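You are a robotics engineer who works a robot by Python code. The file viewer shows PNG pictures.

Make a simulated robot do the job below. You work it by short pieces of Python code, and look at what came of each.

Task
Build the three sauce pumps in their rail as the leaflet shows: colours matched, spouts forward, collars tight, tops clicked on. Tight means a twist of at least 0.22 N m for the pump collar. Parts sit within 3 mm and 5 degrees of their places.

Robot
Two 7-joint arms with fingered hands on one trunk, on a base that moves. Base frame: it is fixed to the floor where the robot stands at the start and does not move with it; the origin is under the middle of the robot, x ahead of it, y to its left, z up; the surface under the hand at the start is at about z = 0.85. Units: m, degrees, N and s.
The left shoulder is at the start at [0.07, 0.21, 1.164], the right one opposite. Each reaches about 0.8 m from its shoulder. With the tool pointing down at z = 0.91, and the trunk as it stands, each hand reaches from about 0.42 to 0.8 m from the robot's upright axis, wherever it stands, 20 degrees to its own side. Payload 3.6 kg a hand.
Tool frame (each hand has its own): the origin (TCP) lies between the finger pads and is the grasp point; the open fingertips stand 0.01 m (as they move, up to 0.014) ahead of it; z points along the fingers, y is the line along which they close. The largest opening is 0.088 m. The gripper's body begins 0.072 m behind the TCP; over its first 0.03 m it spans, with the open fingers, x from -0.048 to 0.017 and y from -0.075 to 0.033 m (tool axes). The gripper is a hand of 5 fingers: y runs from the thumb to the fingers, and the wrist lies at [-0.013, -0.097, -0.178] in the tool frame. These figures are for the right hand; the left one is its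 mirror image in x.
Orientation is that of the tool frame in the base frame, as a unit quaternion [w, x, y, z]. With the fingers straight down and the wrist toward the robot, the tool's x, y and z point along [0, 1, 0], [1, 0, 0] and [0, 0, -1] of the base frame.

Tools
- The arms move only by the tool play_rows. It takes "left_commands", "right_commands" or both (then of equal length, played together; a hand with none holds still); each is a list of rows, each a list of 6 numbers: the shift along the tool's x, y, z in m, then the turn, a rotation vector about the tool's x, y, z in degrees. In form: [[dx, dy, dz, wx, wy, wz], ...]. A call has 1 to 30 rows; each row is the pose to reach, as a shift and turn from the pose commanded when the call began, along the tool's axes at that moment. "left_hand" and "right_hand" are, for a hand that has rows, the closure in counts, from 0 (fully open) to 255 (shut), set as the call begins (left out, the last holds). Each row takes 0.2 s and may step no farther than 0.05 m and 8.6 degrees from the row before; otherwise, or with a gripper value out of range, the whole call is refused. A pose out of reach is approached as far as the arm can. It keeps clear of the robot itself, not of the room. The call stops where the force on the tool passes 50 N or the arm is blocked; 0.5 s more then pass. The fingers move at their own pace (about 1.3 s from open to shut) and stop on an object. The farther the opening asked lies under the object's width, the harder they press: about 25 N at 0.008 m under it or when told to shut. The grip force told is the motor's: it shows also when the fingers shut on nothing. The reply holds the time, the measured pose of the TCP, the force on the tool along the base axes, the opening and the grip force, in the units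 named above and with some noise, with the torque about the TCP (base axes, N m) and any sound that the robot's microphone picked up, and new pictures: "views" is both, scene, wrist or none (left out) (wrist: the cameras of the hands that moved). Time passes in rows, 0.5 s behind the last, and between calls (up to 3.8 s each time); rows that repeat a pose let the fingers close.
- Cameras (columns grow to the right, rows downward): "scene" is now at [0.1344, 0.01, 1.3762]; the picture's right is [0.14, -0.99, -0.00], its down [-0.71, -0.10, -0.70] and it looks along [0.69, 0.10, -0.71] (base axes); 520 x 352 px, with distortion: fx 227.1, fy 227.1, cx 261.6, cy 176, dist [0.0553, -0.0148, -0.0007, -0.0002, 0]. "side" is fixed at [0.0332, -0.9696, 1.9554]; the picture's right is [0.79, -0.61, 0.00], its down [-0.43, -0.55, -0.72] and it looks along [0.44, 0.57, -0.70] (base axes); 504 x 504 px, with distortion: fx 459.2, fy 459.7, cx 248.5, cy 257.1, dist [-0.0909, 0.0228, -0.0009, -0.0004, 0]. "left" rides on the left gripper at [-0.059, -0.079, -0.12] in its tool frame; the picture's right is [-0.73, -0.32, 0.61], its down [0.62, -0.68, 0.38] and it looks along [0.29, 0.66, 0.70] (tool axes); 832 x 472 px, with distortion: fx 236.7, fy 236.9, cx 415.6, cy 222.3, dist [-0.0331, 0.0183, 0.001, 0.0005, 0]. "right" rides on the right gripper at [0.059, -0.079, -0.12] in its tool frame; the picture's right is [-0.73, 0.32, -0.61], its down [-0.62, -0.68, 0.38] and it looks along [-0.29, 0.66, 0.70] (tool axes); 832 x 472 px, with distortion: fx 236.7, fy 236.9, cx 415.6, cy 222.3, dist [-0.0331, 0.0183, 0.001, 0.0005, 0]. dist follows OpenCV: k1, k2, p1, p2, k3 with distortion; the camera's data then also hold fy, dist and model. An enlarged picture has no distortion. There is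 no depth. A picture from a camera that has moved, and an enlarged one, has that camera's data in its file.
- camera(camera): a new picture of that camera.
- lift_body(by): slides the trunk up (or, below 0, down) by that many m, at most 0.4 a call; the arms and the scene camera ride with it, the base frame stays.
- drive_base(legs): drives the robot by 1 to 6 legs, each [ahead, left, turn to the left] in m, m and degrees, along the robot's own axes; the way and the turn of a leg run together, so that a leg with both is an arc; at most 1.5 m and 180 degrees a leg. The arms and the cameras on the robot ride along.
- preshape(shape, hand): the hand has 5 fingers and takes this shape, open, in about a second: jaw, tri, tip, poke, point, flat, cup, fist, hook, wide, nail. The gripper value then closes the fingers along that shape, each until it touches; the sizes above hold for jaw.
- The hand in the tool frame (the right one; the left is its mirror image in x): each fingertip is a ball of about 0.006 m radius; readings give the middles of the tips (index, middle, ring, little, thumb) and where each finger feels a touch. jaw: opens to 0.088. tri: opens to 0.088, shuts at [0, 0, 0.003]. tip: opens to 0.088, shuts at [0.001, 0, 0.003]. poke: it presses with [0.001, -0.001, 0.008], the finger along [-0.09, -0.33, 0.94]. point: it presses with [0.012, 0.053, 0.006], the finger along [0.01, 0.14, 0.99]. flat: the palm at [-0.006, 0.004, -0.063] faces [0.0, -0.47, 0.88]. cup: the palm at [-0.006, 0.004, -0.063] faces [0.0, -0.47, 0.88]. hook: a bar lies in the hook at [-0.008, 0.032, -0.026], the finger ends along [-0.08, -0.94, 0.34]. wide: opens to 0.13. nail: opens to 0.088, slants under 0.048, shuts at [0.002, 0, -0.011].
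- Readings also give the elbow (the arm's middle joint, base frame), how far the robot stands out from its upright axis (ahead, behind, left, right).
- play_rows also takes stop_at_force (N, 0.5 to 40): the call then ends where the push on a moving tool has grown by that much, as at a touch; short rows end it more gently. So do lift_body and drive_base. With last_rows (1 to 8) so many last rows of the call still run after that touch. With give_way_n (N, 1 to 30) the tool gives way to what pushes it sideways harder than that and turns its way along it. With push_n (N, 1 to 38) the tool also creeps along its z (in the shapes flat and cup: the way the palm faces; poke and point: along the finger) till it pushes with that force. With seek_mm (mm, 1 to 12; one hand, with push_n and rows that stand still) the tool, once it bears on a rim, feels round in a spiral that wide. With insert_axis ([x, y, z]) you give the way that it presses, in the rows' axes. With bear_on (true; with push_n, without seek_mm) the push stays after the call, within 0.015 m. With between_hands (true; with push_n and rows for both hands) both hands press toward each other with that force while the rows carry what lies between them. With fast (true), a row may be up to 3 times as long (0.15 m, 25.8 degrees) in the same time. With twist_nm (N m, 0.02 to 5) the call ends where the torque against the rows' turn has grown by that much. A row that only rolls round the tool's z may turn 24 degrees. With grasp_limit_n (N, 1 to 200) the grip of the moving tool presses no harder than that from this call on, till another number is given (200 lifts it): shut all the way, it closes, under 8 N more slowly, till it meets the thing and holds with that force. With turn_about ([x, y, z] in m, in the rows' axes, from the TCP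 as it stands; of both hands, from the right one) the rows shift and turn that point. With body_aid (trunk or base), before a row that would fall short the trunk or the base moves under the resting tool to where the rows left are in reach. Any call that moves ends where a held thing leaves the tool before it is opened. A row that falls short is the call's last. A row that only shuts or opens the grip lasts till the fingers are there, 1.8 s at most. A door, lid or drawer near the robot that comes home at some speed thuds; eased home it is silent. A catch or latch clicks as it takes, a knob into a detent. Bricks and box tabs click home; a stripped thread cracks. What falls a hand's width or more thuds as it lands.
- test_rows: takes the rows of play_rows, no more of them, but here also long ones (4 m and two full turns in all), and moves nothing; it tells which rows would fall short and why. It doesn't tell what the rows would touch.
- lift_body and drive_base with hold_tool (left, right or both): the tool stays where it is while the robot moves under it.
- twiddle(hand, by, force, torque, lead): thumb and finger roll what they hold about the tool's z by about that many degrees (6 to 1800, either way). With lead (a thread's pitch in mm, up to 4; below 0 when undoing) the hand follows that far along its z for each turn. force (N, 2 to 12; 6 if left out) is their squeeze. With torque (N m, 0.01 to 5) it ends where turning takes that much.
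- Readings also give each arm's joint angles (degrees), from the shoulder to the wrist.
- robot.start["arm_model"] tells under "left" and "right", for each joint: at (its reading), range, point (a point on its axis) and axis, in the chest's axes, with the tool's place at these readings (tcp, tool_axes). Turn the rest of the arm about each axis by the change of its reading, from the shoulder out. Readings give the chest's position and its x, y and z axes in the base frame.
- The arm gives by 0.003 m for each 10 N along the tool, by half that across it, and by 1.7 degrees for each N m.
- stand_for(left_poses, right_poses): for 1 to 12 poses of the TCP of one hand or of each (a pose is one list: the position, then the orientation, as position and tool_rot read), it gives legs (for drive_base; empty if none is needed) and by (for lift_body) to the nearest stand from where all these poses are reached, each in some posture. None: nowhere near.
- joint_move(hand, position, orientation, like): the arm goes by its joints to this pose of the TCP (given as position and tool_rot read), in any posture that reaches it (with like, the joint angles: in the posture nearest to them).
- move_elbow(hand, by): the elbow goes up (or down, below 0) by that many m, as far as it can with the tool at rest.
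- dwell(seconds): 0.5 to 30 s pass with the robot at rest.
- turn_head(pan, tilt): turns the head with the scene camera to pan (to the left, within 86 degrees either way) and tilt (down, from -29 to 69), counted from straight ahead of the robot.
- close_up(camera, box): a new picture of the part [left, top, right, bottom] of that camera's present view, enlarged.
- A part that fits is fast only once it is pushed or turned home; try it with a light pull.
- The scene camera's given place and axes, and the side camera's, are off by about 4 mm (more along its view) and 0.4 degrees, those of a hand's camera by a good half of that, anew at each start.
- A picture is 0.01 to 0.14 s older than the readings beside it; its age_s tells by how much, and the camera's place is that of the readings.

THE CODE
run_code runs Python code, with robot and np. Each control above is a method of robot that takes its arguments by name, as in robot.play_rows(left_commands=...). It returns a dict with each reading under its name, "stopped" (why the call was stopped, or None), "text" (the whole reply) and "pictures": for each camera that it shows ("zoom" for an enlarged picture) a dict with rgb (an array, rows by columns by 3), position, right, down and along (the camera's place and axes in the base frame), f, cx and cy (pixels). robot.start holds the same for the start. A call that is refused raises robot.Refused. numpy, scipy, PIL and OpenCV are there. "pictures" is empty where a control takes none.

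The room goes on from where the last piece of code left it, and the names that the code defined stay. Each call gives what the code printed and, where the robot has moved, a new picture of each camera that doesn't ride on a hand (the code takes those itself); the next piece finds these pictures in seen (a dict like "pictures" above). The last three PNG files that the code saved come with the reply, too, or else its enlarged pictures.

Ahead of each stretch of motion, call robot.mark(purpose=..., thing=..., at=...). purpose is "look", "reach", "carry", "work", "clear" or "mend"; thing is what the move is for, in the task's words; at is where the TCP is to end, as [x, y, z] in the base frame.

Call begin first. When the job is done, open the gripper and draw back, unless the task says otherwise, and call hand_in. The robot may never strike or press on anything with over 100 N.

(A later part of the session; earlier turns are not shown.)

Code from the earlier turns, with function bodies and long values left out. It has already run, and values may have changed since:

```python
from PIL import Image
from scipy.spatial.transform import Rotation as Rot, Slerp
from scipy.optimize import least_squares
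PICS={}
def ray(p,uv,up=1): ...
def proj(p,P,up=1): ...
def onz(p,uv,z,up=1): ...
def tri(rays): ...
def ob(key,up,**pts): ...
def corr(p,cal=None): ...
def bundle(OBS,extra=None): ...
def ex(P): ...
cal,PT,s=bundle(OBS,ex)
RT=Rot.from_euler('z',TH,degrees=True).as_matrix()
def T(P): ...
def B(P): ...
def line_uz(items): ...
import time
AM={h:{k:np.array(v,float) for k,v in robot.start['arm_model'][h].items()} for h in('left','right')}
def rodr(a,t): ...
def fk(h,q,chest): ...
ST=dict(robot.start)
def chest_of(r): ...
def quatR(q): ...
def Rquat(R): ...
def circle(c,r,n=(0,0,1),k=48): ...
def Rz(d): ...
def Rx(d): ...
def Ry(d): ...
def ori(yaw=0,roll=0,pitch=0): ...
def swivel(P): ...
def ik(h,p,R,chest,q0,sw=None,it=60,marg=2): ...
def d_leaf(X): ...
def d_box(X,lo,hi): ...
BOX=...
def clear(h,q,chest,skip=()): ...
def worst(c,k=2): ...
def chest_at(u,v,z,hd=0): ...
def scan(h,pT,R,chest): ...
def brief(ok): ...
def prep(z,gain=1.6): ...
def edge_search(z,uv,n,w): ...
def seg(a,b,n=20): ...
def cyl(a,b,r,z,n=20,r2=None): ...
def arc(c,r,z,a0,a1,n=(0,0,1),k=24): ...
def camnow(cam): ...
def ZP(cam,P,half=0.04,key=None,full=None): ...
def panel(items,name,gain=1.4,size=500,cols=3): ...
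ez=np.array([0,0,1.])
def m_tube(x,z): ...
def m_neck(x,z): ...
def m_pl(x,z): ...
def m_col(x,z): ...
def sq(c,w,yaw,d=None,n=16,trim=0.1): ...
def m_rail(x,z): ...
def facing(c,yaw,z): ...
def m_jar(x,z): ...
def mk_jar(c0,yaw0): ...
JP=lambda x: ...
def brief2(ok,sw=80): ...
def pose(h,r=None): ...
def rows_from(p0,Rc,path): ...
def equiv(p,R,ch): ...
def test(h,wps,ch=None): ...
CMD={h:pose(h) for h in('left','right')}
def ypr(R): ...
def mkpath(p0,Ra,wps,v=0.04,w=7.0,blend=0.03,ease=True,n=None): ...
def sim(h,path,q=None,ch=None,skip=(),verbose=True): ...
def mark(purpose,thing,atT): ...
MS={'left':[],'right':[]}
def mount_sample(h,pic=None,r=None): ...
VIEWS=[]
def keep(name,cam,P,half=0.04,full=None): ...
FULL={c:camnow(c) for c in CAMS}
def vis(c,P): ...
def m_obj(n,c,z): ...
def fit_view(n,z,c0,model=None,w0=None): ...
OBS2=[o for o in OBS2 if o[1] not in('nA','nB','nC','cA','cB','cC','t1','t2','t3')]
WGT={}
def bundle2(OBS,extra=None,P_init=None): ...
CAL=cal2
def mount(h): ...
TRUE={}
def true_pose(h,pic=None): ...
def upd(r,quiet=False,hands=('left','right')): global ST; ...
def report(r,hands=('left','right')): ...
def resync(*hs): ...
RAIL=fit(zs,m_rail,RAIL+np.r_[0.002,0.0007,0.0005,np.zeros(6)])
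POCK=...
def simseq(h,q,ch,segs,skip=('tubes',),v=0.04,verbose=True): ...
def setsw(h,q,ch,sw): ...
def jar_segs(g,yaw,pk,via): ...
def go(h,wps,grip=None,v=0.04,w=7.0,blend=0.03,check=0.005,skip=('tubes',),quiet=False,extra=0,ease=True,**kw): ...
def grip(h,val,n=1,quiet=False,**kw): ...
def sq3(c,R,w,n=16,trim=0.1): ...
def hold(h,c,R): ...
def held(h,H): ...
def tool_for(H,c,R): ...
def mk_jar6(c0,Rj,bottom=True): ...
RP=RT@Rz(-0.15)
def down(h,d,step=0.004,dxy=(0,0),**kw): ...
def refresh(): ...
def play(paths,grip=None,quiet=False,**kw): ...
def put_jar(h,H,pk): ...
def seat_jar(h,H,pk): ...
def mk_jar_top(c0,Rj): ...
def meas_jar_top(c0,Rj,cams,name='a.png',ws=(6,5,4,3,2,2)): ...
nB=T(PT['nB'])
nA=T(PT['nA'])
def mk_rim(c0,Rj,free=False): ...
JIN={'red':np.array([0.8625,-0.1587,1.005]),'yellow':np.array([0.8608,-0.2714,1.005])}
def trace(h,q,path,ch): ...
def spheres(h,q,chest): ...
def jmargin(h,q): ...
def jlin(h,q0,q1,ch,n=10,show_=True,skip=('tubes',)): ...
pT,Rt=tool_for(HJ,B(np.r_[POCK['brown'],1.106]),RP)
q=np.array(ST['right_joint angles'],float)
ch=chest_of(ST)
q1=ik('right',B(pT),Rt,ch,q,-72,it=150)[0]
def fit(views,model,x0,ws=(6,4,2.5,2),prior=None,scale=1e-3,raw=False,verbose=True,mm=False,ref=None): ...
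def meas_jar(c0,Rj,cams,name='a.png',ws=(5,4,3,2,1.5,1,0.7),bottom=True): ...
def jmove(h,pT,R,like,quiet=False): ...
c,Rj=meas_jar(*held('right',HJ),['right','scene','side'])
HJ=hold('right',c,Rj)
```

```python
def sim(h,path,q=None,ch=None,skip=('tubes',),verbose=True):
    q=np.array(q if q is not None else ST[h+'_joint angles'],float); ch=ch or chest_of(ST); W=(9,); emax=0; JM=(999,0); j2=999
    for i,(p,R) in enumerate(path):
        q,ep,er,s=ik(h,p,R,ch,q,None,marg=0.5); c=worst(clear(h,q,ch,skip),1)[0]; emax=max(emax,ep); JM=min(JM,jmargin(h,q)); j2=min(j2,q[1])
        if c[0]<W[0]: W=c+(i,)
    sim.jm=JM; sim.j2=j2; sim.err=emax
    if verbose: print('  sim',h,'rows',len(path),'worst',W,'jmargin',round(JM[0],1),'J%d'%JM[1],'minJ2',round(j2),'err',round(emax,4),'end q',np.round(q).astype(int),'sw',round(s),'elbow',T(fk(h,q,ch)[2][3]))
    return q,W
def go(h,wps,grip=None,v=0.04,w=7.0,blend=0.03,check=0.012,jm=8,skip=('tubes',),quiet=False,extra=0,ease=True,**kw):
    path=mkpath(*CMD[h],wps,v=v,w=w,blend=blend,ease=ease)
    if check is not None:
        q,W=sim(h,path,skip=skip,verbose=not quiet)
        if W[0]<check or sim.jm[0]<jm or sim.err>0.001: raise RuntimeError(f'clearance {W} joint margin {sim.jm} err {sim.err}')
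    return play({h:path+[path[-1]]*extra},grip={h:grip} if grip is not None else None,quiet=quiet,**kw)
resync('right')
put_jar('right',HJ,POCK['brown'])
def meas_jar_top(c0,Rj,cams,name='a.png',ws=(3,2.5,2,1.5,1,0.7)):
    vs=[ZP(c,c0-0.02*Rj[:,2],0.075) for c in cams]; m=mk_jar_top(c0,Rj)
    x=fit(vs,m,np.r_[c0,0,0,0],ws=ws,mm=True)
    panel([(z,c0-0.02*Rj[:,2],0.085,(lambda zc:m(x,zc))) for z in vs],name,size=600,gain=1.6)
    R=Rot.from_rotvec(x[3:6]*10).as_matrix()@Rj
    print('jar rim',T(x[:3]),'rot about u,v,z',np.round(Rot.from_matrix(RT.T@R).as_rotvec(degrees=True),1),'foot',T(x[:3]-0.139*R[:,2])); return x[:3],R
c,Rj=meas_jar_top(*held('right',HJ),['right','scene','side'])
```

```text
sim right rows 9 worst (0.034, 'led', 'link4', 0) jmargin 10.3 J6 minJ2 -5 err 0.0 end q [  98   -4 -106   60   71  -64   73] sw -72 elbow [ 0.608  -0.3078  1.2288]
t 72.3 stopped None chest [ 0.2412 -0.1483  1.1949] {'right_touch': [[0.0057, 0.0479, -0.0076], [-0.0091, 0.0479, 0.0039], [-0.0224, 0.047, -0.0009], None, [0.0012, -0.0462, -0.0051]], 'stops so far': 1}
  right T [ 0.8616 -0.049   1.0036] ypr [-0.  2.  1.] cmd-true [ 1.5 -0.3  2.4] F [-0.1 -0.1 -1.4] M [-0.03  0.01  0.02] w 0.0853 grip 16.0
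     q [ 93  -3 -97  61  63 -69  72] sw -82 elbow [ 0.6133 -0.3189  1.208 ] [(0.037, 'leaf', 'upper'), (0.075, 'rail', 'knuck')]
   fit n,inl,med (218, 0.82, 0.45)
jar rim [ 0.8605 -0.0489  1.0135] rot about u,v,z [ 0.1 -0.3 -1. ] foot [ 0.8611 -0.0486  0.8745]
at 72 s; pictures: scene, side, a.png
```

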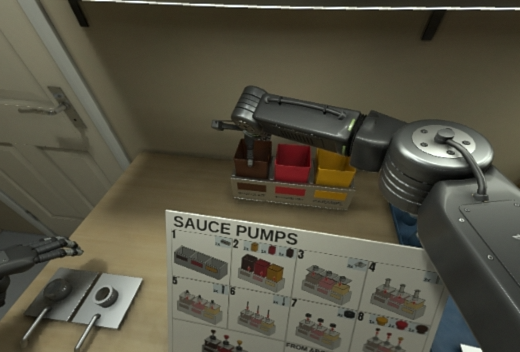

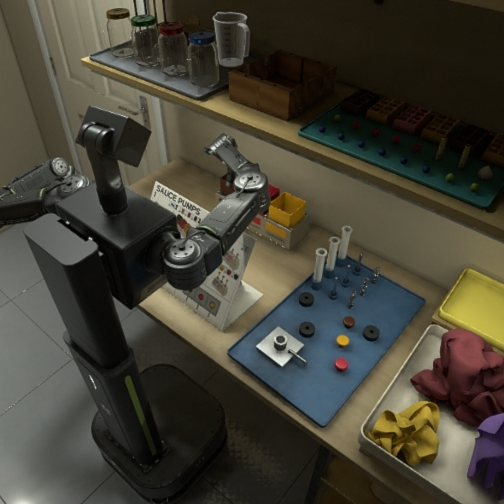

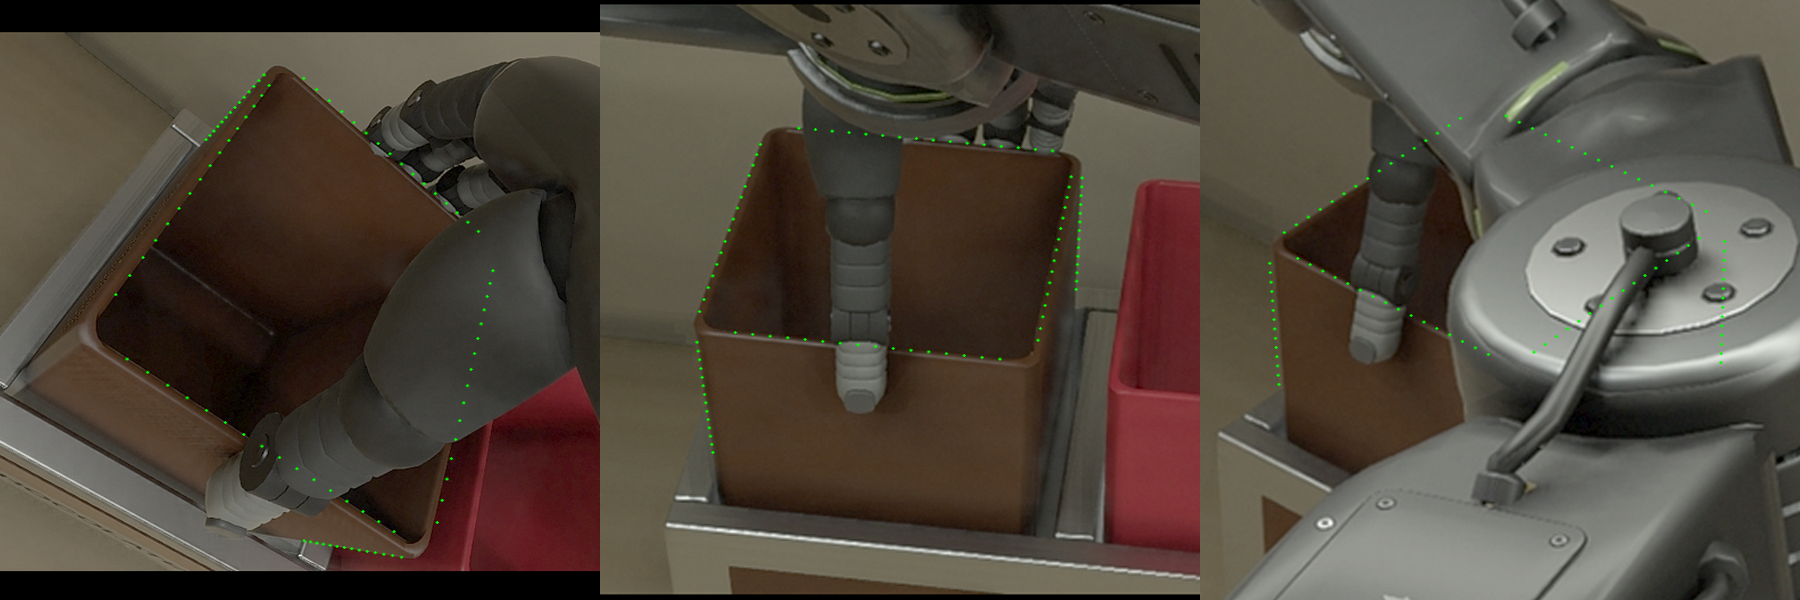

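```python
r=down('right',0.02,step=0.003,stop_at_force=3)
if r['stopped'] and abs(T(TRUE['right'][0])[2]-0.996)<0.004:
    mark('clear','brown jar',T(CMD['right'][0])+[0,0,0.05]); grip('right',0)
q=np.array(ST['right_joint angles'],float); ch=chest_of(ST)
nC=T(PT['nC']); print(nC,T(PT['lC1']),T(PT['lC2']),T(PT['lC3']),T(PT['lC4']))
for yp in(56,86,116,26):
    print('pick',yp,brief2(scan('right',nC-[0,0,0.011],ori(yp),ch),70))
    print('   place',yp-86,brief2(scan('right',np.r_[POCK['yellow'],1.027],ori(yp-86),ch),75))
for yp in(-45,-30,-60):
    for n in(nA,nB): print('L pick',yp,brief2(scan('left',n-[0,0,0.011],ori(yp),ch),90))
    for n in('brown','red','yellow'): print('   place',n,brief2(scan('left',np.r_[POCK[n],1.027],ori(yp),ch),80))
```

```text
t 73.8 stopped stopped in row 5 (right hand): the force on the tool changed by as much as was asked; the commanded pose now lies on the row's line, as far along as the tool got chest [ 0.241  -0.1482  1.1949] {'right_touch': [[0.0059, 0.0476, -0.0073], [-0.0086, 0.047, 0.0042], [-0.0234, 0.047, -0.0014], None, [0.0013, -0.0457, -0.0059]], 'stops so far': 1, 'stopped in row 5 (right hand)': "the force on the tool changed by as much as was asked; the commanded pose now lies on the row's line, as far along as the tool got"}
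  right T [ 0.8619 -0.0487  0.9964] ypr [0.1 2.1 1.1] cmd-true [0. 0. 0.] F [0.2 0.2 0.2] M [0.   0.02 0.05] w 0.0844 grip 15.8
     q [ 92  -3 -97  61  62 -69  72] sw -82 elbow [ 0.6103 -0.319   1.2018] [(0.033, 'leaf', 'upper'), (0.067, 'rail', 'knuck')]
t 75.4 stopped None chest [ 0.241  -0.1481  1.1949] {'left_mean force': [-0.15, 0.43, -0.04], 'right_mean force': [0.02, 0.03, 0.35], 'stops so far': 1}
  right T [ 0.8619 -0.0488  0.9962] ypr [0.  2.1 1. ] cmd-true [0.  0.  0.2] F [ 0.2 -0.4  0.6] M [ 0.03 -0.01  0.  ] w 0.13 grip 0.2
     q [ 92  -3 -97  61  62 -69  72] sw -82 elbow [ 0.6124 -0.3197  1.2059] [(0.033, 'leaf', 'upper'), (0.067, 'rail', 'knuck')]
[ 0.4605 -0.5418  0.8969] [ 0.5126 -0.4967  0.866 ] [ 0.5055 -0.5941  0.866 ] [ 0.4088 -0.5873  0.866 ] [ 0.4155 -0.49    0.866 ]
pick 56 sw 40..110 clear 40..110 at 70 (0.056, 'table', 'knuck') q [  83  123 -115  126  115  -45  -75]
   place -30 sw 30..70 clear 60..70 at 70 (0.054, 'led', 'elbow') q [ 105   23 -111   85   68  -78   95]
pick 86 sw 30..90 clear 30..90 at 70 (0.056, 'table', 'knuck') q [  81  113 -111  120  120  -61  -98]
   place 0 sw 40..100 clear 60..100 at 70 (0.057, 'led', 'link4') q [ 107   31 -113   90   70  -58   68]
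pick 116 sw 20..80 clear 20..80 at 70 (0.056, 'table', 'knuck') q [  75  104 -104  117  117  -75 -115]
   place 30 sw 40..130 clear 50..130 at 70 (0.06, 'led', 'link4') q [ 107   35 -114   86   91  -42   23]
pick 26 sw 0..100 clear 0..100 at 70 (0.056, 'table', 'knuck') q [  84  131 -119  135  -90   30  146]
   place -60 sw 30..40 clear None..None at 40 (0.009, 'led', 'link4') q [ 117    5 -136   70   97  -77  116]
L pick -45 sw 40..110 clear 40..110 at 90 (0.053, 'table', 'knuck') q [ 109  127 -123  112  107  -61  -67]
L pick -45 sw 40..120 clear 40..120 at 90 (0.053, 'table', 'knuck') q [ 108  129 -129  133   90  -52  -45]
   place brown sw 40..130 clear 50..130 at 80 (0.086, 'led', 'link4') q [  99   35 -102   80   98  -47    0]
   place red sw 30..130 clear 50..120 at 80 (0.08, 'leaf', 'upper') q [  97   19 -100   74   92  -48   12]
   place yellow sw 30..140 clear 30..90 at 80 (0.046, 'leaf', 'upper') q [ 95   0 -99  56  91 -50  14]
L pick -30 sw 40..120 clear 40..120 at 90 (0.053, 'table', 'knuck') q [ 108  131 -122  117   99  -53  -50]
L pick -30 sw 0..40 clear 0..40 at 40 (0.053, 'table', 'knuck') q [ 25 117 -81 138 162   4 -92]
   place brown sw 40..130 clear 60..130 at 80 (0.085, 'led', 'link4') q [  99   35 -102   86   82  -50   26]
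   place red sw 30..130 clear 60..110 at 80 (0.08, 'leaf', 'upper') q [  97   19 -100   78   77  -53   37]
   place yellow sw 20..140 clear 30..90 at 80 (0.047, 'leaf', 'upper') q [ 96  -1 -98  60  77 -55  38]
L pick -60 sw 40..100 clear 40..100 at 90 (0.053, 'table', 'knuck') q [ 112  123 -124  107  111  -69  -80]
L pick -60 sw 40..110 clear 40..110 at 90 (0.053, 'table', 'knuck') q [ 111  125 -130  129   99  -59  -61]
   place brown sw 40..130 clear 50..130 at 80 (0.088, 'led', 'link4') q [  98   33 -102   73  114  -51  -27]
   place red sw 40..130 clear 50..110 at 80 (0.075, 'leaf', 'upper') q [  97   18 -100   67  108  -49  -15]
   place yellow sw 40..140 clear 40..90 at 80 (0.043, 'leaf', 'upper') q [ 95  -2 -99  49 107 -50 -13]
at 75 s; pictures: scene, side
```

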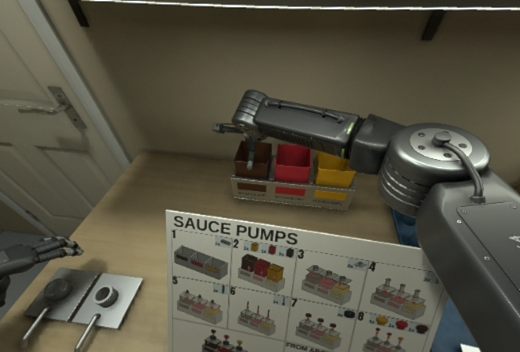

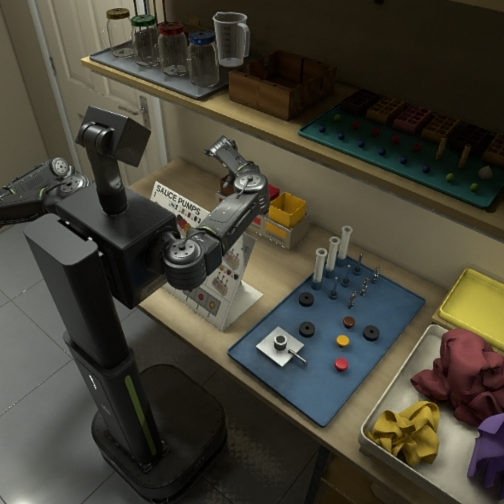

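```python
BOX.pop('tubes',None); BOX['rail']=([0.803,-0.331,0.85],[0.921,0.011,0.951]); BOX['jars']=([0.812,-0.321,0.85],[0.912,0.0,1.006])
BOX['bracket']=([0.70,-0.45,1.372],[1.03,-0.42,1.39])
CAPS={}   # name: (u,v,z0,z1,r) standing parts
for n in('t1','t2','t3'): CAPS[n]=(*T(PT[n])[:2],0.86,0.998,0.0175)
for n in('p1','p2','p3'): CAPS[n]=(*T(PT[n])[:2],0.86,0.939,0.006)
for n in('s1','s2','s3'): CAPS[n]=(*T(PT[n])[:2],0.86,0.918,0.0095)
def d_caps(X,skip=()):
    C=np.array([v for k,v in CAPS.items() if k not in skip]); nm=[k for k in CAPS if k not in skip]
    if not len(C): return np.full(len(X),9.),['-']*len(X)
    dz=np.maximum(0,np.maximum(C[None,:,2]-X[:,None,2],X[:,None,2]-C[None,:,3]))
    D=np.sqrt((X[:,None,0]-C[None,:,0])**2+(X[:,None,1]-C[None,:,1])**2+dz**2)-C[None,:,4]
    return D.min(1),[nm[i] for i in D.argmin(1)]
def clear(h,q,chest,skip=()):
    S=spheres(h,q,chest); X=T([s[0] for s in S]); r=np.array([s[1] for s in S]); out={}
    for n,d in [('leaf',d_leaf(X)),('parts',d_caps(X,skip)[0])]+[(n,d_box(X,*BOX[n])) for n in BOX]:
        if n in skip: continue
        i=np.argmin(d-r); out[n]=(round(float(d[i]-r[i]),3),S[i][2])
    return out
def hand_spheres(h,load=None,tips=None):
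    sx=1 if h=='right' else -1; tips=np.array(tips if tips is not None else ST[h+'_fingertips']); S=[]
    for i,t in enumerate(tips):
        base=np.array([t[0],0.035,-0.045]) if i<4 else np.array([0,-0.045,-0.06])
        S+=[(t,0.0075),(t*0.5+base*0.5+[0,0.006*(1 if i<4 else -1),0],0.010),(base,0.013)]
    return S+list(load or [])
def hand_clear(HS,p,R,skip=()):
    X=T(p+np.array([s[0] for s in HS])@R.T); r=np.array([s[1] for s in HS]); dc,nm=d_caps(X,skip); i=np.argmin(dc-r); W=(float(dc[i]-r[i]),nm[i])
    for n,d in [('leaf',d_leaf(X)-0.01)]+[(n,d_box(X,*BOX[n])) for n in BOX if n not in skip]: W=min(W,(float((d-r).min()),n))
    return W
def evalpath(h,path,q,ch,HS,skip=(),p0=None,hskip=(0,0)):
    W=(9,);H=(9,);JM=(999,0);j2=999;emax=0; q=np.array(q,float); dqmax=0
    for i,(p,R) in enumerate(path):
        qp=q
        if p0 is not None:
            pm=(p+p0[0])/2; Rm=p0[1]@Rot.from_rotvec(Rot.from_matrix(p0[1].T@R).as_rotvec()/2).as_matrix(); q=ik(h,pm,Rm,ch,q,None,it=2,marg=0.5)[0]
            if hskip[0]<=i<len(path)-hskip[1]: H=min(H,hand_clear(HS,pm,Rm,skip))
        q,ep,er,s=ik(h,p,R,ch,q,None,it=3,marg=0.5); p0=(p,R); dqmax=max(dqmax,np.abs(q-qp).max())
        W=min(W,worst(clear(h,q,ch,skip),1)[0]+(i,)); emax=max(emax,ep); JM=min(JM,jmargin(h,q)); j2=min(j2,q[1])
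        if hskip[0]<=i<len(path)-hskip[1]: H=min(H,hand_clear(HS,p,R,skip))
    return dict(q=q,W=W,H=H,JM=JM,j2=j2,err=emax,sw=abs(s),dq=dqmax)
def plan(h,pre,vias,post,cont=(),load=None,tips=None,skip=(),roll=0,sw=None,hskip=(2,2),iters=120,v=0.04,w=7.5,q=None,start=None,sig=(0.025,0.025,0.015,14),seed=0,hm=0.012,blend=0.03):
    "vias: [u,v,z,yaw(,roll)] optimised; pre/post fixed waypoints; cont: later waypoints (arm check only)"
    rng=np.random.default_rng(seed); q0=np.array(q if q is not None else ST[h+'_joint angles'],float); ch=chest_of(ST); HS=hand_spheres(h,load,tips); start=start or CMD[h]
    rolls=[x[4] if len(x)>4 else roll for x in vias]
    def build(V): return mkpath(*start,list(pre)+[(x[:3],ori(x[3],ro)) for x,ro in zip(V,rolls)]+list(post),v=v,w=w,blend=blend)
    def score(V):
        path=build(V)
        if len(path)>30: return -9,path,None
        e=evalpath(h,path,q0,ch,HS,skip,start,hskip); e['qe']=e['q']
        if cont:
            e2=evalpath(h,mkpath(*path[-1],list(cont)),e['q'],ch,HS,skip,None,(99,0)); e['W']=min(e['W'],e2['W']); e['JM']=min(e['JM'],e2['JM']); e['err']=max(e['err'],e2['err']); e['j2']=min(e['j2'],e2['j2'])
        m=[(e['W'][0]-0.03),(e['H'][0]-hm)*1.5,(e['JM'][0]-13)*0.004,-e['err']*5+0.004,(24-e['dq'])*0.001]
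        L=sum(np.linalg.norm(a[0]-b[0]) for a,b in zip(path,path[1:]))
        return sum(min(0,x) for x in m)-0.0006*len(path)-0.02*L-(0.0005*max(0,abs(e['sw']-sw)-3) if sw else 0),path,e
    V=np.array([x[:4] for x in vias],float); best=score(V); s=1.0
    for k in range(iters if len(V) else 0):
        V2=V+rng.normal(size=V.shape)*np.array(sig)*s*(rng.random(V.shape)<0.6); b=score(V2)
        if b[0]>best[0]: V,best=V2,b; s=min(1.3,s*1.25)
        else: s=max(0.25,s*0.96)
    e=best[2]; print('  plan',h,'rows',len(best[1]),'arm',e['W'],'hand',(round(e['H'][0],3),e['H'][1]),'jm',round(e['JM'][0]),'J%d'%e['JM'][1],'minJ2',round(e['j2']),'err',round(e['err'],4),'dq',round(e['dq']),'end sw',round(e['sw']),np.round(e['qe']).astype(int),'vias',np.round(V,3).tolist())
    e['ok']=e['W'][0]>0.015 and e['H'][0]>0.005 and e['JM'][0]>8 and e['err']<0.002
    return best[1],e
# spout geometry
o=tri([ray(corr(PICS['side_tray2']),(318,463),2),ray(corr(PICS['right_tray2']),(540,478),1.5)]); print('spout bend',T(o[0])-nC,o[1])
o=tri([ray(corr(PICS['side_tray2']),(437,571),2),ray(corr(PICS['right_tray2']),(679,568),1.5)]); print('spout tip',T(o[0])-nC,o[1])
p=T(CMD['right'][0]); t0=time.time()
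PR,e=plan('right',[(p+[0,0,0.045],ori(5))],[[0.80,-0.25,1.06,25],[0.64,-0.53,1.06,60]],[(nC+[0.01,-0.005,0.10],ori(105)),(nC+[0,0,0.05],ori(113))],cont=[(nC-[0,0,0.011],ori(113))],sw=60)
print(time.time()-t0)
```

```text
spout bend [-0.0018 -0.0341 -0.0225] [0.8, 0.8]
spout tip [-0.0077 -0.096  -0.0307] [0.2, 0.2]
  plan right rows 21 arm (0.032, 'leaf', 'cam', 10) hand (0.019, 'jars') jm 1 J6 minJ2 -3 err 0.0 dq 18 end sw 70 [  58  110  -81  121  125  -78 -112] vias [[0.771, -0.255, 1.022, 51.34], [0.612, -0.455, 1.005, 77.426]]
28.233599424362183
at 75 s; pictures: none, as the robot has not moved
```

```python
PR,e=plan('right',[(p+[0,0,0.045],ori(5))],[[0.79,-0.255,1.05,35],[0.63,-0.52,1.05,70]],[(nC+[0.01,-0.005,0.10],ori(95)),(nC+[0,0,0.045],ori(100))],cont=[(nC-[0,0,0.008],ori(100))],sw=60,hm=0.025,iters=150)
if e['ok']:
    mark('reach','lid',nC-[0,0,0.007]); play({'right':PR})
    upd(robot.preshape(shape='tri',hand='left'),True); r=upd(robot.preshape(shape='tri',hand='right'),True)
    print(r['left_fingertips'],r['right_fingertips'],r['left_width'],r['right_width'])
    Image.fromarray(np.vstack([FULL['left']['rgb'],FULL['right']['rgb']])).save('a.png')
```

```text
plan right rows 22 arm (0.04, 'jars', 'knuck', 0) hand (0.039, 'jars') jm 0 J6 minJ2 -3 err 0.0 dq 23 end sw 63 [  49  114  -78  122  131  -67 -109] vias [[0.761, -0.32, 1.042, 42.478], [0.568, -0.559, 1.045, 88.146]]
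at 75 s; pictures: none, as the robot has not moved
```

```python
def trace(h,q,path,ch,step=2):
    q=np.array(q,float)
    for i,(p,R) in enumerate(path):
        q,ep,er,s=ik(h,p,R,ch,q,None,marg=0.5)
        if i%step==0 or i==len(path)-1: print('   ',i,T(p),np.round(ypr(R)),np.round(q).astype(int),'sw',round(s))
trace('right',ST['right_joint angles'],PR,chest_of(ST),3)
for V in([[0.78,-0.28,1.05,20],[0.66,-0.56,1.05,20],[0.53,-0.62,0.98,50]],[[0.78,-0.28,1.05,30],[0.66,-0.50,1.05,40],[0.56,-0.56,0.95,60]]):
    PR,e=plan('right',[(p+[0,0,0.045],ori(5))],V,[(nC+[0,0,0.04],ori(100))],cont=[(nC-[0,0,0.008],ori(100))],sw=60,hm=0.02,iters=120)
    if e['ok']: break
```

```text
0 [ 0.8618 -0.049   1.0161] [2. 1. 1.] [ 94  -3 -96  62  63 -69  69] sw -82
    3 [ 0.8296 -0.1358  1.0416] [17.  0.  0.] [ 97  20 -95  88  66 -65  58] sw -84
    6 [ 0.7888 -0.2459  1.0418] [32.  0.  0.] [ 97  43 -94 105  75 -57  35] sw -86
    9 [ 0.7372 -0.3498  1.0424] [48.  0.  0.] [ 95  65 -92 112  94 -55  -2] sw -90
    12 [ 0.6633 -0.4408  1.0434] [66.  0.  0.] [ 94  83 -89 114 115 -64 -39] sw -92
    15 [ 0.5893 -0.5319  1.0445] [83.  0.  0.] [ 75  97 -72 109 128 -80 -72] sw -91
    18 [ 0.4938 -0.5496  1.0083] [93.  0.  0.] [ 51 115 -66 119 137 -74 -99] sw -71
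    21 [ 0.4605 -0.5418  0.9419] [100.   0.   0.] [  49  114  -77  122  131  -67 -109] sw -63
  plan right rows 30 arm (0.04, 'jars', 'knuck', 0) hand (0.036, 't1') jm 8 J6 minJ2 -3 err 0.0 dq 13 end sw 72 [  70  112  -93  122  124  -73 -104] vias [[0.812, -0.265, 1.096, 74.872], [0.649, -0.53, 1.032, 70.787], [0.452, -0.672, 0.913, 74.569]]
at 75 s; pictures: none, as the robot has not moved
```

```python
def jplan(h,q0,pT,R,sws,load=None,tips=None,skip=(),qseed=None,n=14,ends=(0,0)):
    ch=chest_of(ST); HS=hand_spheres(h,load,tips); best=None; sg=1 if h=='left' else -1
    for sw in sws:
        q1,ep,er,s=ik(h,B(pT),R,ch,qseed if qseed is not None else q0,sg*sw,it=150)
        if ep>0.001: continue
        W,pts=jlin(h,np.array(q0,float),q1,ch,n,False,skip); H=min(hand_clear(HS,a,b,skip) for a,b in pts[ends[0]:len(pts)-ends[1]])
        zs=[a[2] for a,_ in pts]
        print('  jplan sw',sw,np.round(q1).astype(int),'arm',W,'hand',(round(H[0],3),H[1]),'jm',round(jmargin(h,q1)[0]),'z',round(min(zs),3),round(max(zs),3),'mid',T(pts[n//2][0]))
        sc=min(W[0],0.03)+min(H[0],0.02)+0.002*min(jmargin(h,q1)[0],14)
        if best is None or sc>best[0]+1e-4: best=(sc,q1,W,H)
    return best[1:]
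PR,e=plan('right',[(p+[0,0,0.045],ori(5))],[[0.80,-0.27,1.055,20]],[([0.64,-0.555,1.05],ori(45))],hm=0.025,iters=30)
hov=nC+[0,0,0.04]
q1,W,H=jplan('right',e['qe'],hov,ori(100),(55,60),qseed=[78,108,-107,118,119,-66,-106])
if e['ok'] and W[0]>0.02 and H[0]>0.015:
    mark('reach','lid',nC-[0,0,0.007]); play({'right':PR})
    q1,W,H=jplan('right',ST['right_joint angles'],hov,ori(100),(57,),qseed=q1)
    assert W[0]>0.02 and H[0]>0.015
    jmove('right',hov,ori(100),q1)
    upd(robot.preshape(shape='tri',hand='left'),True); r=upd(robot.preshape(shape='tri',hand='right'),True)
    print(r['left_fingertips'],r['right_fingertips'],r['left_width'],r['right_width'])
    Image.fromarray(np.vstack([FULL['left']['rgb'],FULL['right']['rgb']])).save('a.png')
```

```text
plan right rows 17 arm (0.04, 'jars', 'knuck', 0) hand (0.041, 't1') jm 12 J6 minJ2 -3 err 0.0 dq 11 end sw 94 [ 94  98 -88 110 113 -65 -36] vias [[0.83, -0.27, 1.056, 35.076]]
  jplan sw 55 [  34  115  -68  122  136  -61 -115] arm (0.088, 'parts', 'knuck') hand (0.038, 't1') jm 20 z 0.937 1.05 mid [ 0.5481 -0.5535  0.97  ]
  jplan sw 60 [  44  114  -75  122  132  -64 -111] arm (0.088, 'parts', 'knuck') hand (0.038, 't1') jm 17 z 0.937 1.05 mid [ 0.5504 -0.5533  0.9714]
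t 80.0 stopped None chest [ 0.238  -0.1509  1.1926] {'stops so far': 1}
  right T [ 0.6397 -0.5543  1.0498] ypr [44.8 -0.2 -0.3] cmd-true [ 0.3 -0.7  0.2] F [-0.2  0.1 -0.1] M [ 0.01 -0.02  0.02] w 0.13 grip 0.0
     q [ 91  98 -84 112 113 -65 -35] sw -94 elbow [ 0.2915 -0.6697  1.1973] [(0.098, 'parts', 'knuck'), (0.101, 'led', 'wrist')]
  jplan sw 57 [  36  114  -69  122  135  -62 -113] arm (0.09, 'parts', 'knuck') hand (0.041, 't1') jm 19 z 0.937 1.052 mid [ 0.5474 -0.5523  0.9721]
t 82.0 stopped None chest [ 0.2379 -0.1506  1.1937] {'stops so far': 1}
  right T [ 0.4601 -0.5427  0.9362] ypr [100.1   0.   -0.1] cmd-true [0.4 0.9 0.7] F [-1.   0.3  0.6] M [ 0.01 -0.01  0.03] w 0.13 grip 0.2
     q [  37  115  -70  123  135  -62 -113] sw -57 elbow [ 0.2518 -0.6519  1.2839] [(0.108, 'table', 'knuck'), (0.113, 'leaf', 'knuck')]
[[-0.0077, 0.0487, 0.0023], [0.0074, 0.0502, 0.0024], [0.0206, -0.0064, -0.0458], [0.0301, -0.008, -0.052], [-0.0003, -0.05, 0.0006]] [[0.007, 0.05, 0.0017], [-0.0071, 0.0504, 0.0033], [-0.0209, -0.0044, -0.0434], [-0.03, -0.0076, -0.0454], [0.0012, -0.0511, 0.0009]] 0.0863 0.0879
at 84 s; pictures: scene, side, a.png
```

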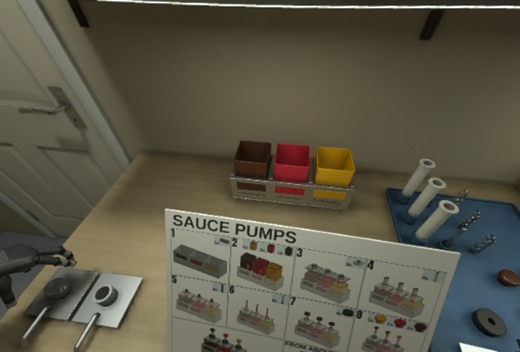

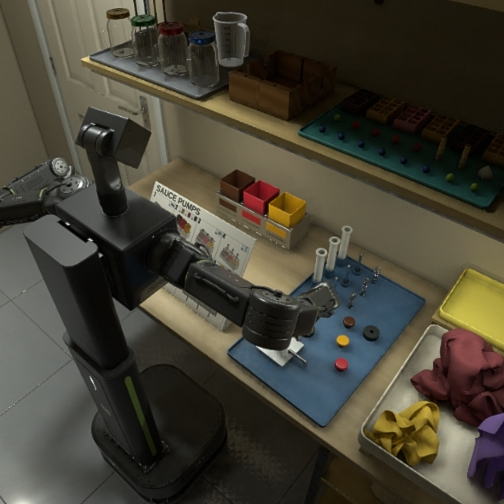

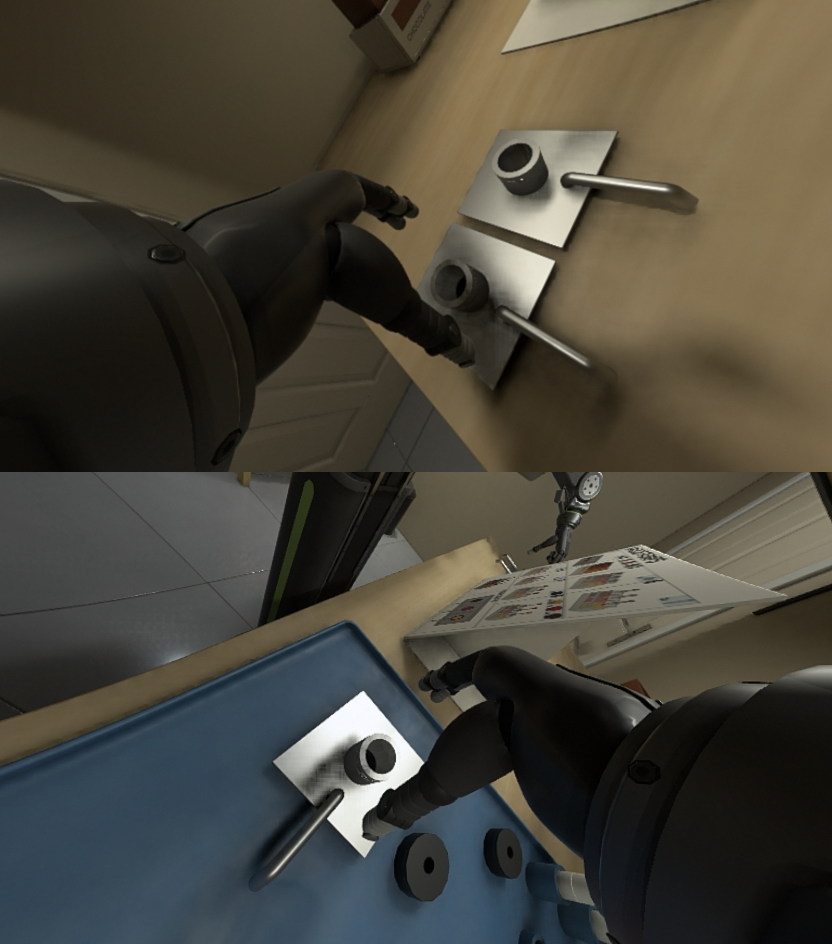

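```python
def fit_view(n,z,c0,model=None,ws=(3,2,1.2,0.7,0.5)):
    model=model or (lambda x,zz:m_obj(n,x[:3],zz)); zc=corr(z); d=np.array(c0[:3])-zc['position']; d/=np.linalg.norm(d)
    return fit([z],model,c0,ws=ws,prior=lambda x:[((x[:3]-c0[:3])@d)/0.003],verbose=False,mm=True)
def add_obs(items,name='a.png'):
    it=[]
    for n,c in items:
        z=keep(n,c,PT[n]-0.005*ez,0.035); x=fit_view(n,z,PT[n]); k=f"{c}_v{len(VIEWS)}"; PICS[k]=z
        OBS2.append((k,n,tuple(proj(corr(z),x)[0]))); WGT[k]=0.25; print(n,c,np.round(T(x-PT[n])*1000,1),fit.q)
        it.append((z,x,0.03,(lambda zc,n=n,x=x:m_obj(n,x,zc))))
    if name: panel(it,name,size=280,cols=6)
add_obs([('nA','left'),('nB','left'),('nC','right'),('cA','right'),('cB','right'),('nA','scene'),('nB','scene'),('cB','scene'),('t1','scene'),('t3','scene')])
def recal():
    global CAL
    cal2,PT2,s,out=bundle2(OBS2,ex); print('rms',np.sqrt(np.mean(s.fun**2)))
    for c in cal2: print(c,np.round(cal2[c][:3]*1000,2),np.round(np.degrees(cal2[c][3:]),3),'was',np.round(CAL[c][:3]*1000,2),np.round(np.degrees(CAL[c][3:]),3))
    print([(k,out[k][0][0],out[k][1].ravel().tolist()) for k in out if k in WGT and np.abs(out[k][1]).max()>0.2])
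    for n in('nA','nB','nC','cA','cB','t1','t3','rBL','rFR'): print(n,T(PT2[n]),np.round(T(PT2[n]-PT[n])*1000,1),end='; ')
    return cal2,PT2
cal2,PT2=recal()
print(mount('right')[0],np.mean([m[0] for m in MS['right']],0),np.mean([m[0] for m in MS['left']],0),len(MS['right']))
```

```text
nA left [-0.5 -0.7 -0.1] (92, 1.0, 0.19)
nB left [-0.2 -0.8 -0.6] (97, 1.0, 0.15)
nC right [ 1.6 -2.5  0.6] (94, 1.0, 0.23)
cA right [ 1.4 -2.4 -0.1] (96, 0.99, 0.16)
cB right [ 1.8 -2.2 -0.2] (97, 0.98, 0.24)
nA scene [ 0.1  0.3 -0.2] (83, 0.95, 0.2)
nB scene [ 0.2  0.5 -0.8] (97, 1.0, 0.01)
cB scene [ 0.  -0.1 -0.1] (96, 0.96, 0.37)
t1 scene [ 0.3 -0.2 -0.4] (96, 1.0, 0.01)
t3 scene [ 0.9 -0.7 -0.9] (97, 1.0, 0.01)
rms 0.5547538301792774
scene [ 2.61 -3.71  0.53] [ 0.122 -0.168  0.293] was [ 2.37 -3.32 -0.75] [ 0.146 -0.166  0.356]
side [0.73 0.07 2.57] [-0.135 -0.034 -0.029] was [-1.29  2.01  1.95] [-0.056  0.002 -0.   ]
left [-0.84  0.08  3.89] [ 0.086 -0.228 -0.094] was [-0.11 -0.55  1.76] [ 0.032 -0.427  0.076]
right [-0.72 -1.83 -0.26] [-0.075 -0.237  0.098] was [-0.84 -0.92 -1.64] [-0.081 -0.244  0.149]
[('left_v3', 'nB', [0.21, -0.03]), ('scene_v4', 'nB', [-0.23, -0.06]), ('right_v6', 'nC', [0.05, -0.48]), ('right_v11', 'cB', [0.03, -0.36]), ('right_v14', 'cC', [0.04, -0.23]), ('right_v23', 't1', [-0.1, 0.44]), ('scene_v25', 'nC', [-0.06, 0.23]), ('right_v29', 'cB', [0.07, 0.23]), ('left_v44', 'nA', [-0.21, 0.03])]
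nA [0.4961 0.3203 0.8928] [ 0.7 -0.4 -1.1]; nB [0.4958 0.2127 0.8924] [ 0.9 -0.2 -1.3]; nC [ 0.462  -0.5424  0.8963] [ 1.5 -0.6 -0.6]; cA [ 0.6536 -0.5024  0.8727] [ 1.4 -0.5 -0.7]; cB [ 0.558  -0.5698  0.8732] [ 1.5 -0.6 -0.6]; t1 [ 0.7268 -0.4927  1.0083] [ 1.5 -0.3 -0.8]; t3 [ 0.8668 -0.4995  1.0081] [ 1.6 -0.2 -0.8]; rBL [0.9228 0.0096 0.9492] [ 1.1 -0.1 -1.3]; rFR [ 0.8049 -0.3289  0.9491] [ 1.4 -0.2 -1.3]; [ 0.059  -0.0789 -0.1204] [ 0.0591 -0.0784 -0.1201] [-0.0588 -0.0794 -0.1207] 37
at 84 s; pictures: a.png
```

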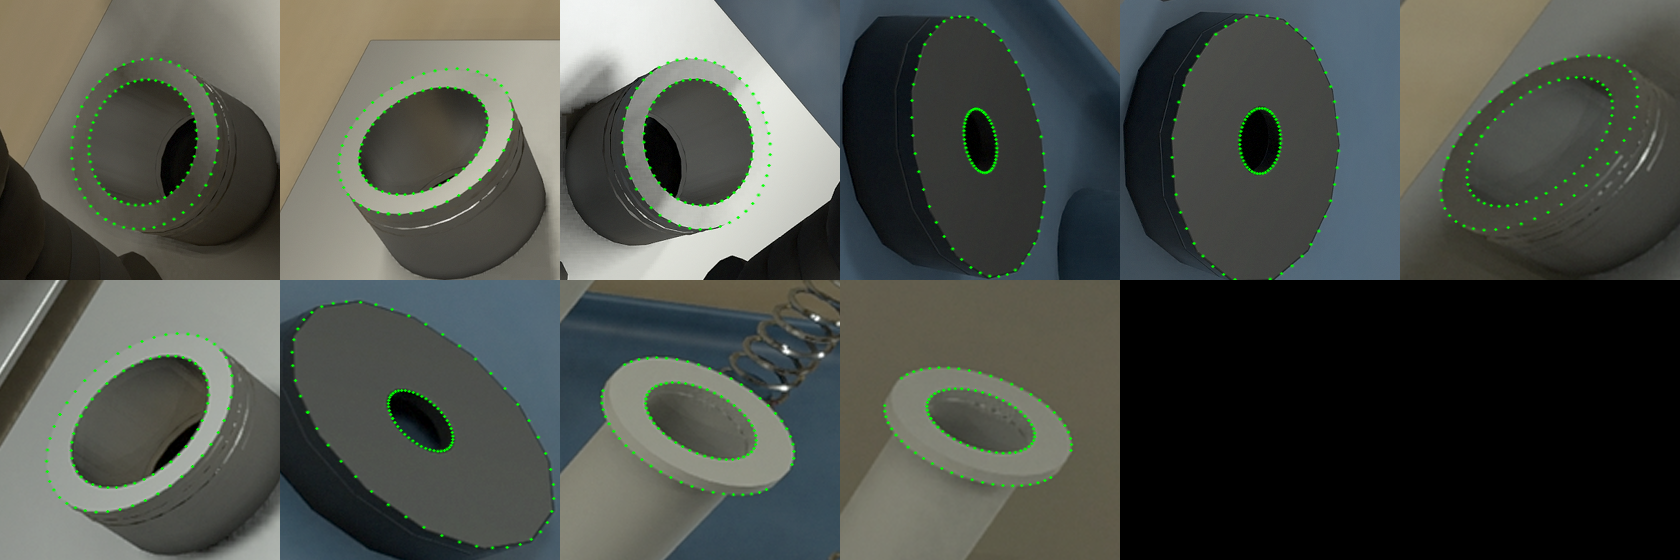

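```python
CAL=cal2; PT.update(PT2); nA,nB,nC=[T(PT[n]) for n in('nA','nB','nC')]
for n in('t1','t2','t3','p1','p2','p3'): CAPS[n]=(*T(PT[n])[:2],)+CAPS[n][2:]
zs=[PICS['side_rail2'],PICS['scene1_rail'],PICS['scene2_rail'],PICS['left2_rail']]
RAIL=fit(zs,m_rail,RAIL+np.r_[0.0013,-0.0002,-0.0013,np.zeros(6)],ws=(3,2,2)); print('rail',RAIL,RAIL[3]*1000)
POCK={n:(np.r_[RAIL[:2],0]+Rz(RAIL[3]*1000)@np.array([0,k*RAIL[8],0]))[:2] for n,k in(('brown',1),('red',0),('yellow',-1))}; print(POCK)
NAMES=['brown','red','yellow']
VV={n:[ZP(c,B(np.r_[POCK[n],0.99]),0.065) for c in('scene','side')] for n in NAMES}
it=[]; RD=np.array([0.0915,0.0012,0.005,0.002])
for n in NAMES:
    c0=np.r_[POCK[n],1.0035]+{'brown':[-0.001,0.0007,0],'red':[0.0005,0.001,0],'yellow':[-0.0007,-0.0014,0]}[n]
    m=mk_rim(B(c0),RT); x=fit(VV[n],m,np.r_[B(c0),0,0,0,RD],ws=(2,2,1.5,1,1),mm=True,prior=lambda x:np.r_[(x[6:]-RD)/np.array([3e-4,1e-4,5e-4,2e-4]),x[3:5]/1e-6])
    print(n,T(x[:3]),np.round(np.degrees(T(x[3:6]*10)),2),x[6:],'off',np.round((T(x[:3])[:2]-POCK[n])*1000,1)); JIN[n]=np.r_[T(x[:3]),np.degrees(x[5]*10)]
    it.append([(z,x[:3]-0.012*ez,0.068,(lambda zc,m=m,x=x:m(x,zc))) for z in VV[n]])
panel([i[0] for i in it]+[i[1] for i in it],'a.png',size=560,gain=1.5)
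```

```text
fit n,inl,med (983, 0.91, 0.26)
rail [ 0.8635 -0.1599  0.9491 -0.0001  0.115   0.34    0.0978  0.0988  0.1103] -0.11207860209069977
{'brown': array([ 0.8637, -0.0496]), 'red': array([ 0.8635, -0.1599]), 'yellow': array([ 0.8632, -0.2702])}
   fit n,inl,med (184, 0.98, 0.28)
brown [ 0.8638 -0.0482  1.0039] [-0.   -0.   -1.07] [0.0912 0.0015 0.0068 0.002 ] off [0.1 1.4]
   fit n,inl,med (183, 1.0, 0.05)
red [ 0.8632 -0.1587  1.0046] [-0.  -0.  -0.2] [0.0914 0.0012 0.0051 0.002 ] off [-0.2  1.2]
   fit n,inl,med (190, 0.97, 0.2)
yellow [ 0.8617 -0.271   1.0044] [ 0.    0.   -0.32] [0.0911 0.0013 0.005  0.002 ] off [-1.6 -0.9]
at 84 s; pictures: a.png
```

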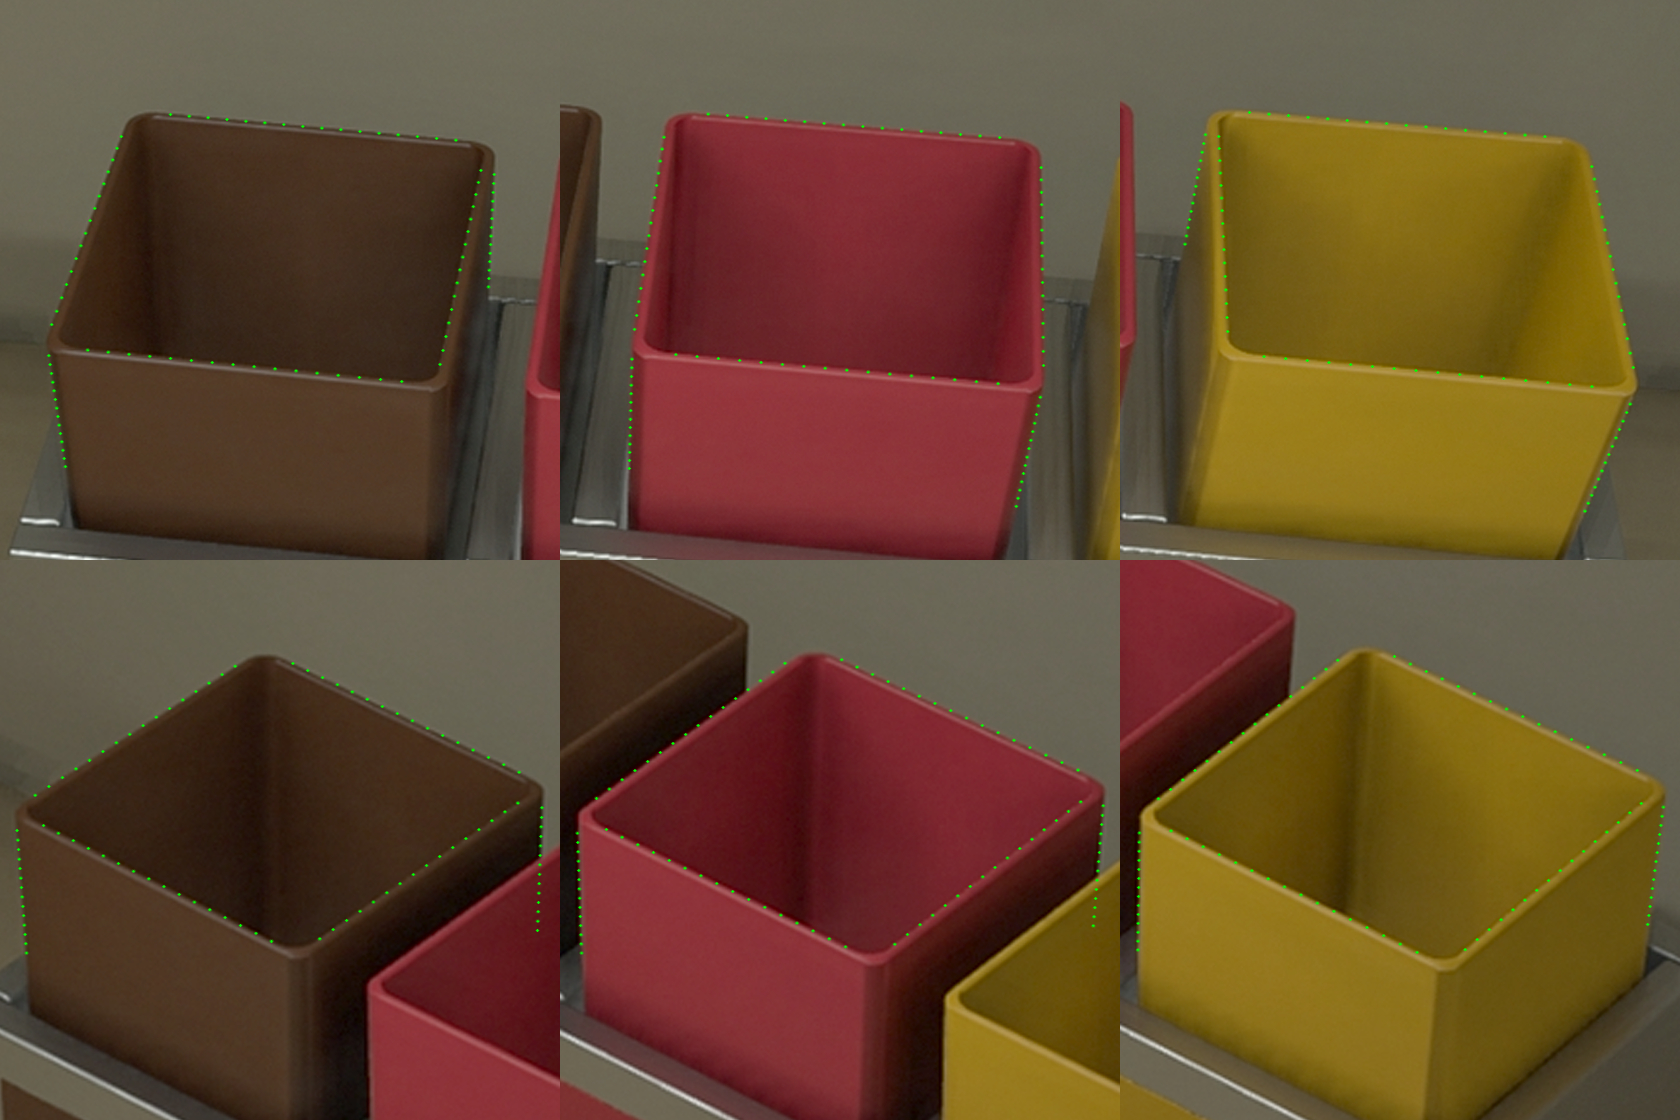

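```python
def mk_lid(Rl):
    "x: neck top centre, rotvec*0.1 ; Rl: lid axes (spout along -x)"
    def m(x,z):
        R=Rot.from_rotvec(x[3:6]*10).as_matrix()@Rl; c=x[:3]; n=R[:,2]
        return [circle(c,0.0133,n,40),circle(c,0.018,n,40)]+sq3(c-LD[1]*n,R,LD[0],n=22,trim=0.04)
    return m
LD=[0.0978,0.0307]
def meas_lid(c0,Rl,cams,name='a.png',ws=(4,3,2,1.5,1,0.7),size=480):
    vs=[ZP(c,c0-0.025*Rl[:,2],0.075) for c in cams]; m=mk_lid(Rl)
    x=fit(vs,m,np.r_[c0,0,0,0],ws=ws,mm=True)
    if name: panel([(z,c0-0.025*Rl[:,2],0.08,(lambda zc:m(x,zc))) for z in vs],name,size=size,gain=1.4)
    R=Rot.from_rotvec(x[3:6]*10).as_matrix()@Rl; e=Rot.from_matrix(RT.T@R).as_euler('xyz',degrees=True)
    print('lid neck',T(x[:3]),'tilt u,v / yaw',np.round(e,2),'plug',T(x[:3]-0.036*R[:,2])); return x[:3],R
def lid_load(H):
    c,R=H; pts=[([a*0.045,b*0.045,-0.035],0.006) for a in(-1,0,1) for b in(-1,0,1)]+[([-0.07,0,-0.02],0.006),([-0.096,0,-0.028],0.006)]
    return [(c+R@np.array(p),r) for p,r in pts]
refresh()
cC_,RC=meas_lid(PT['nC'],RT@Rz(86),['right'],name=None)
g=T(cC_)-[0,0,0.007]
mark('reach','lid',g)
resync('right')
go('right',[(g,ori(100))],grip=120,v=0.015)
print(ST['right_fingertips'])
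r=grip('right',255,grasp_limit_n=15); print(r['right_fingertips'])
cC_,RC=meas_lid(cC_,RC,['right']); HL=hold('right',cC_,RC); print(HL[0])
jy=JIN['yellow']; tgt=tool_for(HL,B(np.r_[jy[:2],1.053]),RT@Rz(jy[3])); print(tgt[0],ypr(tgt[1]))
p=T(CMD['right'][0])
PR,e=plan('right',[(p+[0,0,0.04],ori(100))],[[0.56,-0.60,1.0,70],[0.66,-0.53,1.075,40],[0.80,-0.33,1.07,20]],[tgt],cont=[(tgt[0]-[0,0,0.02],tgt[1])],load=lid_load(HL),sw=80,hm=0.02,iters=150,hskip=(3,3))
```

```text
fit n,inl,med (153, 0.96, 0.13)
lid neck [ 0.4619 -0.5424  0.8963] tilt u,v / yaw [-0.02 -0.21 86.05] plug [ 0.4619 -0.5423  0.8603]
  sim right rows 5 worst (0.059, 'table', 'knuck', 4) jmargin 19.3 J6 minJ2 108 err 0.0 end q [  34  108  -74  118  132  -57 -115] sw -55 elbow [ 0.2691 -0.6597  1.2563]
t 85.2 stopped None chest [ 0.2379 -0.1507  1.1937] {'stops so far': 1}
  right T [ 0.4634 -0.542   0.889 ] ypr [100.    0.   -0.2] cmd-true [-1.5 -0.4  0.2] F [ 0.3 -0.5 -0.2] M [ 0.02 -0.   -0.01] w 0.0462 grip 0.1
     q [  35  109  -74  119  132  -57 -115] sw -54 elbow [ 0.2694 -0.6611  1.2571] [(0.061, 'table', 'knuck'), (0.114, 'leaf', 'knuck')]
[[0.0074, 0.0286, 0.0025], [-0.0066, 0.0298, 0.0028], [-0.0208, -0.0061, -0.0459], [-0.0314, -0.0062, -0.0521], [-0.0008, -0.0301, 0.0042]]
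t 86.9 stopped None chest [ 0.2378 -0.1506  1.1937] {'left_mean force': [-0.05, -0.14, 0.16], 'right_mean force': [-0.31, -0.16, 0.12], 'right_touch': [[0.0065, 0.0156, 0.0028], [-0.008, 0.016, 0.0029], None, None, [0.0002, -0.0178, 0.0022]], 'stops so far': 1}
  right T [ 0.463  -0.5419  0.8891] ypr [100.    0.   -0.2] cmd-true [-1.1 -0.5  0.2] F [-0.3 -0.5 -0.7] M [0.   0.01 0.01] w 0.0269 grip 14.8
     q [  35  109  -74  119  132  -57 -115] sw -54 elbow [ 0.2694 -0.6611  1.2571] [(0.061, 'table', 'knuck'), (0.114, 'leaf', 'knuck')]
[[0.0065, 0.0185, 0.0029], [-0.0073, 0.0184, 0.003], [-0.0207, -0.006, -0.0503], [-0.0301, -0.007, -0.0561], [-0.0004, -0.0221, 0.0017]]
   fit n,inl,med (138, 0.96, 0.14)
lid neck [ 0.4633 -0.5417  0.8962] tilt u,v / yaw [-0.16 -0.26 86.4 ] plug [ 0.4634 -0.5416  0.8602]
[-0.0003  0.0001 -0.0071]
[ 0.8615 -0.2708  1.0459] [13.2855  0.2236  0.0301]
  plan right rows 22 arm (0.05, 'jars', 'knuck', 0) hand (0.023, 'jars') jm 0 J6 minJ2 35 err 0.0001 dq 21 end sw 82 [ 100   35 -100   88   73  -59   46] vias [[0.545, -0.552, 0.976, 82.022], [0.628, -0.484, 1.099, 49.671], [0.723, -0.352, 1.08, -12.163]]
at 87 s; pictures: scene, side, a.png
```

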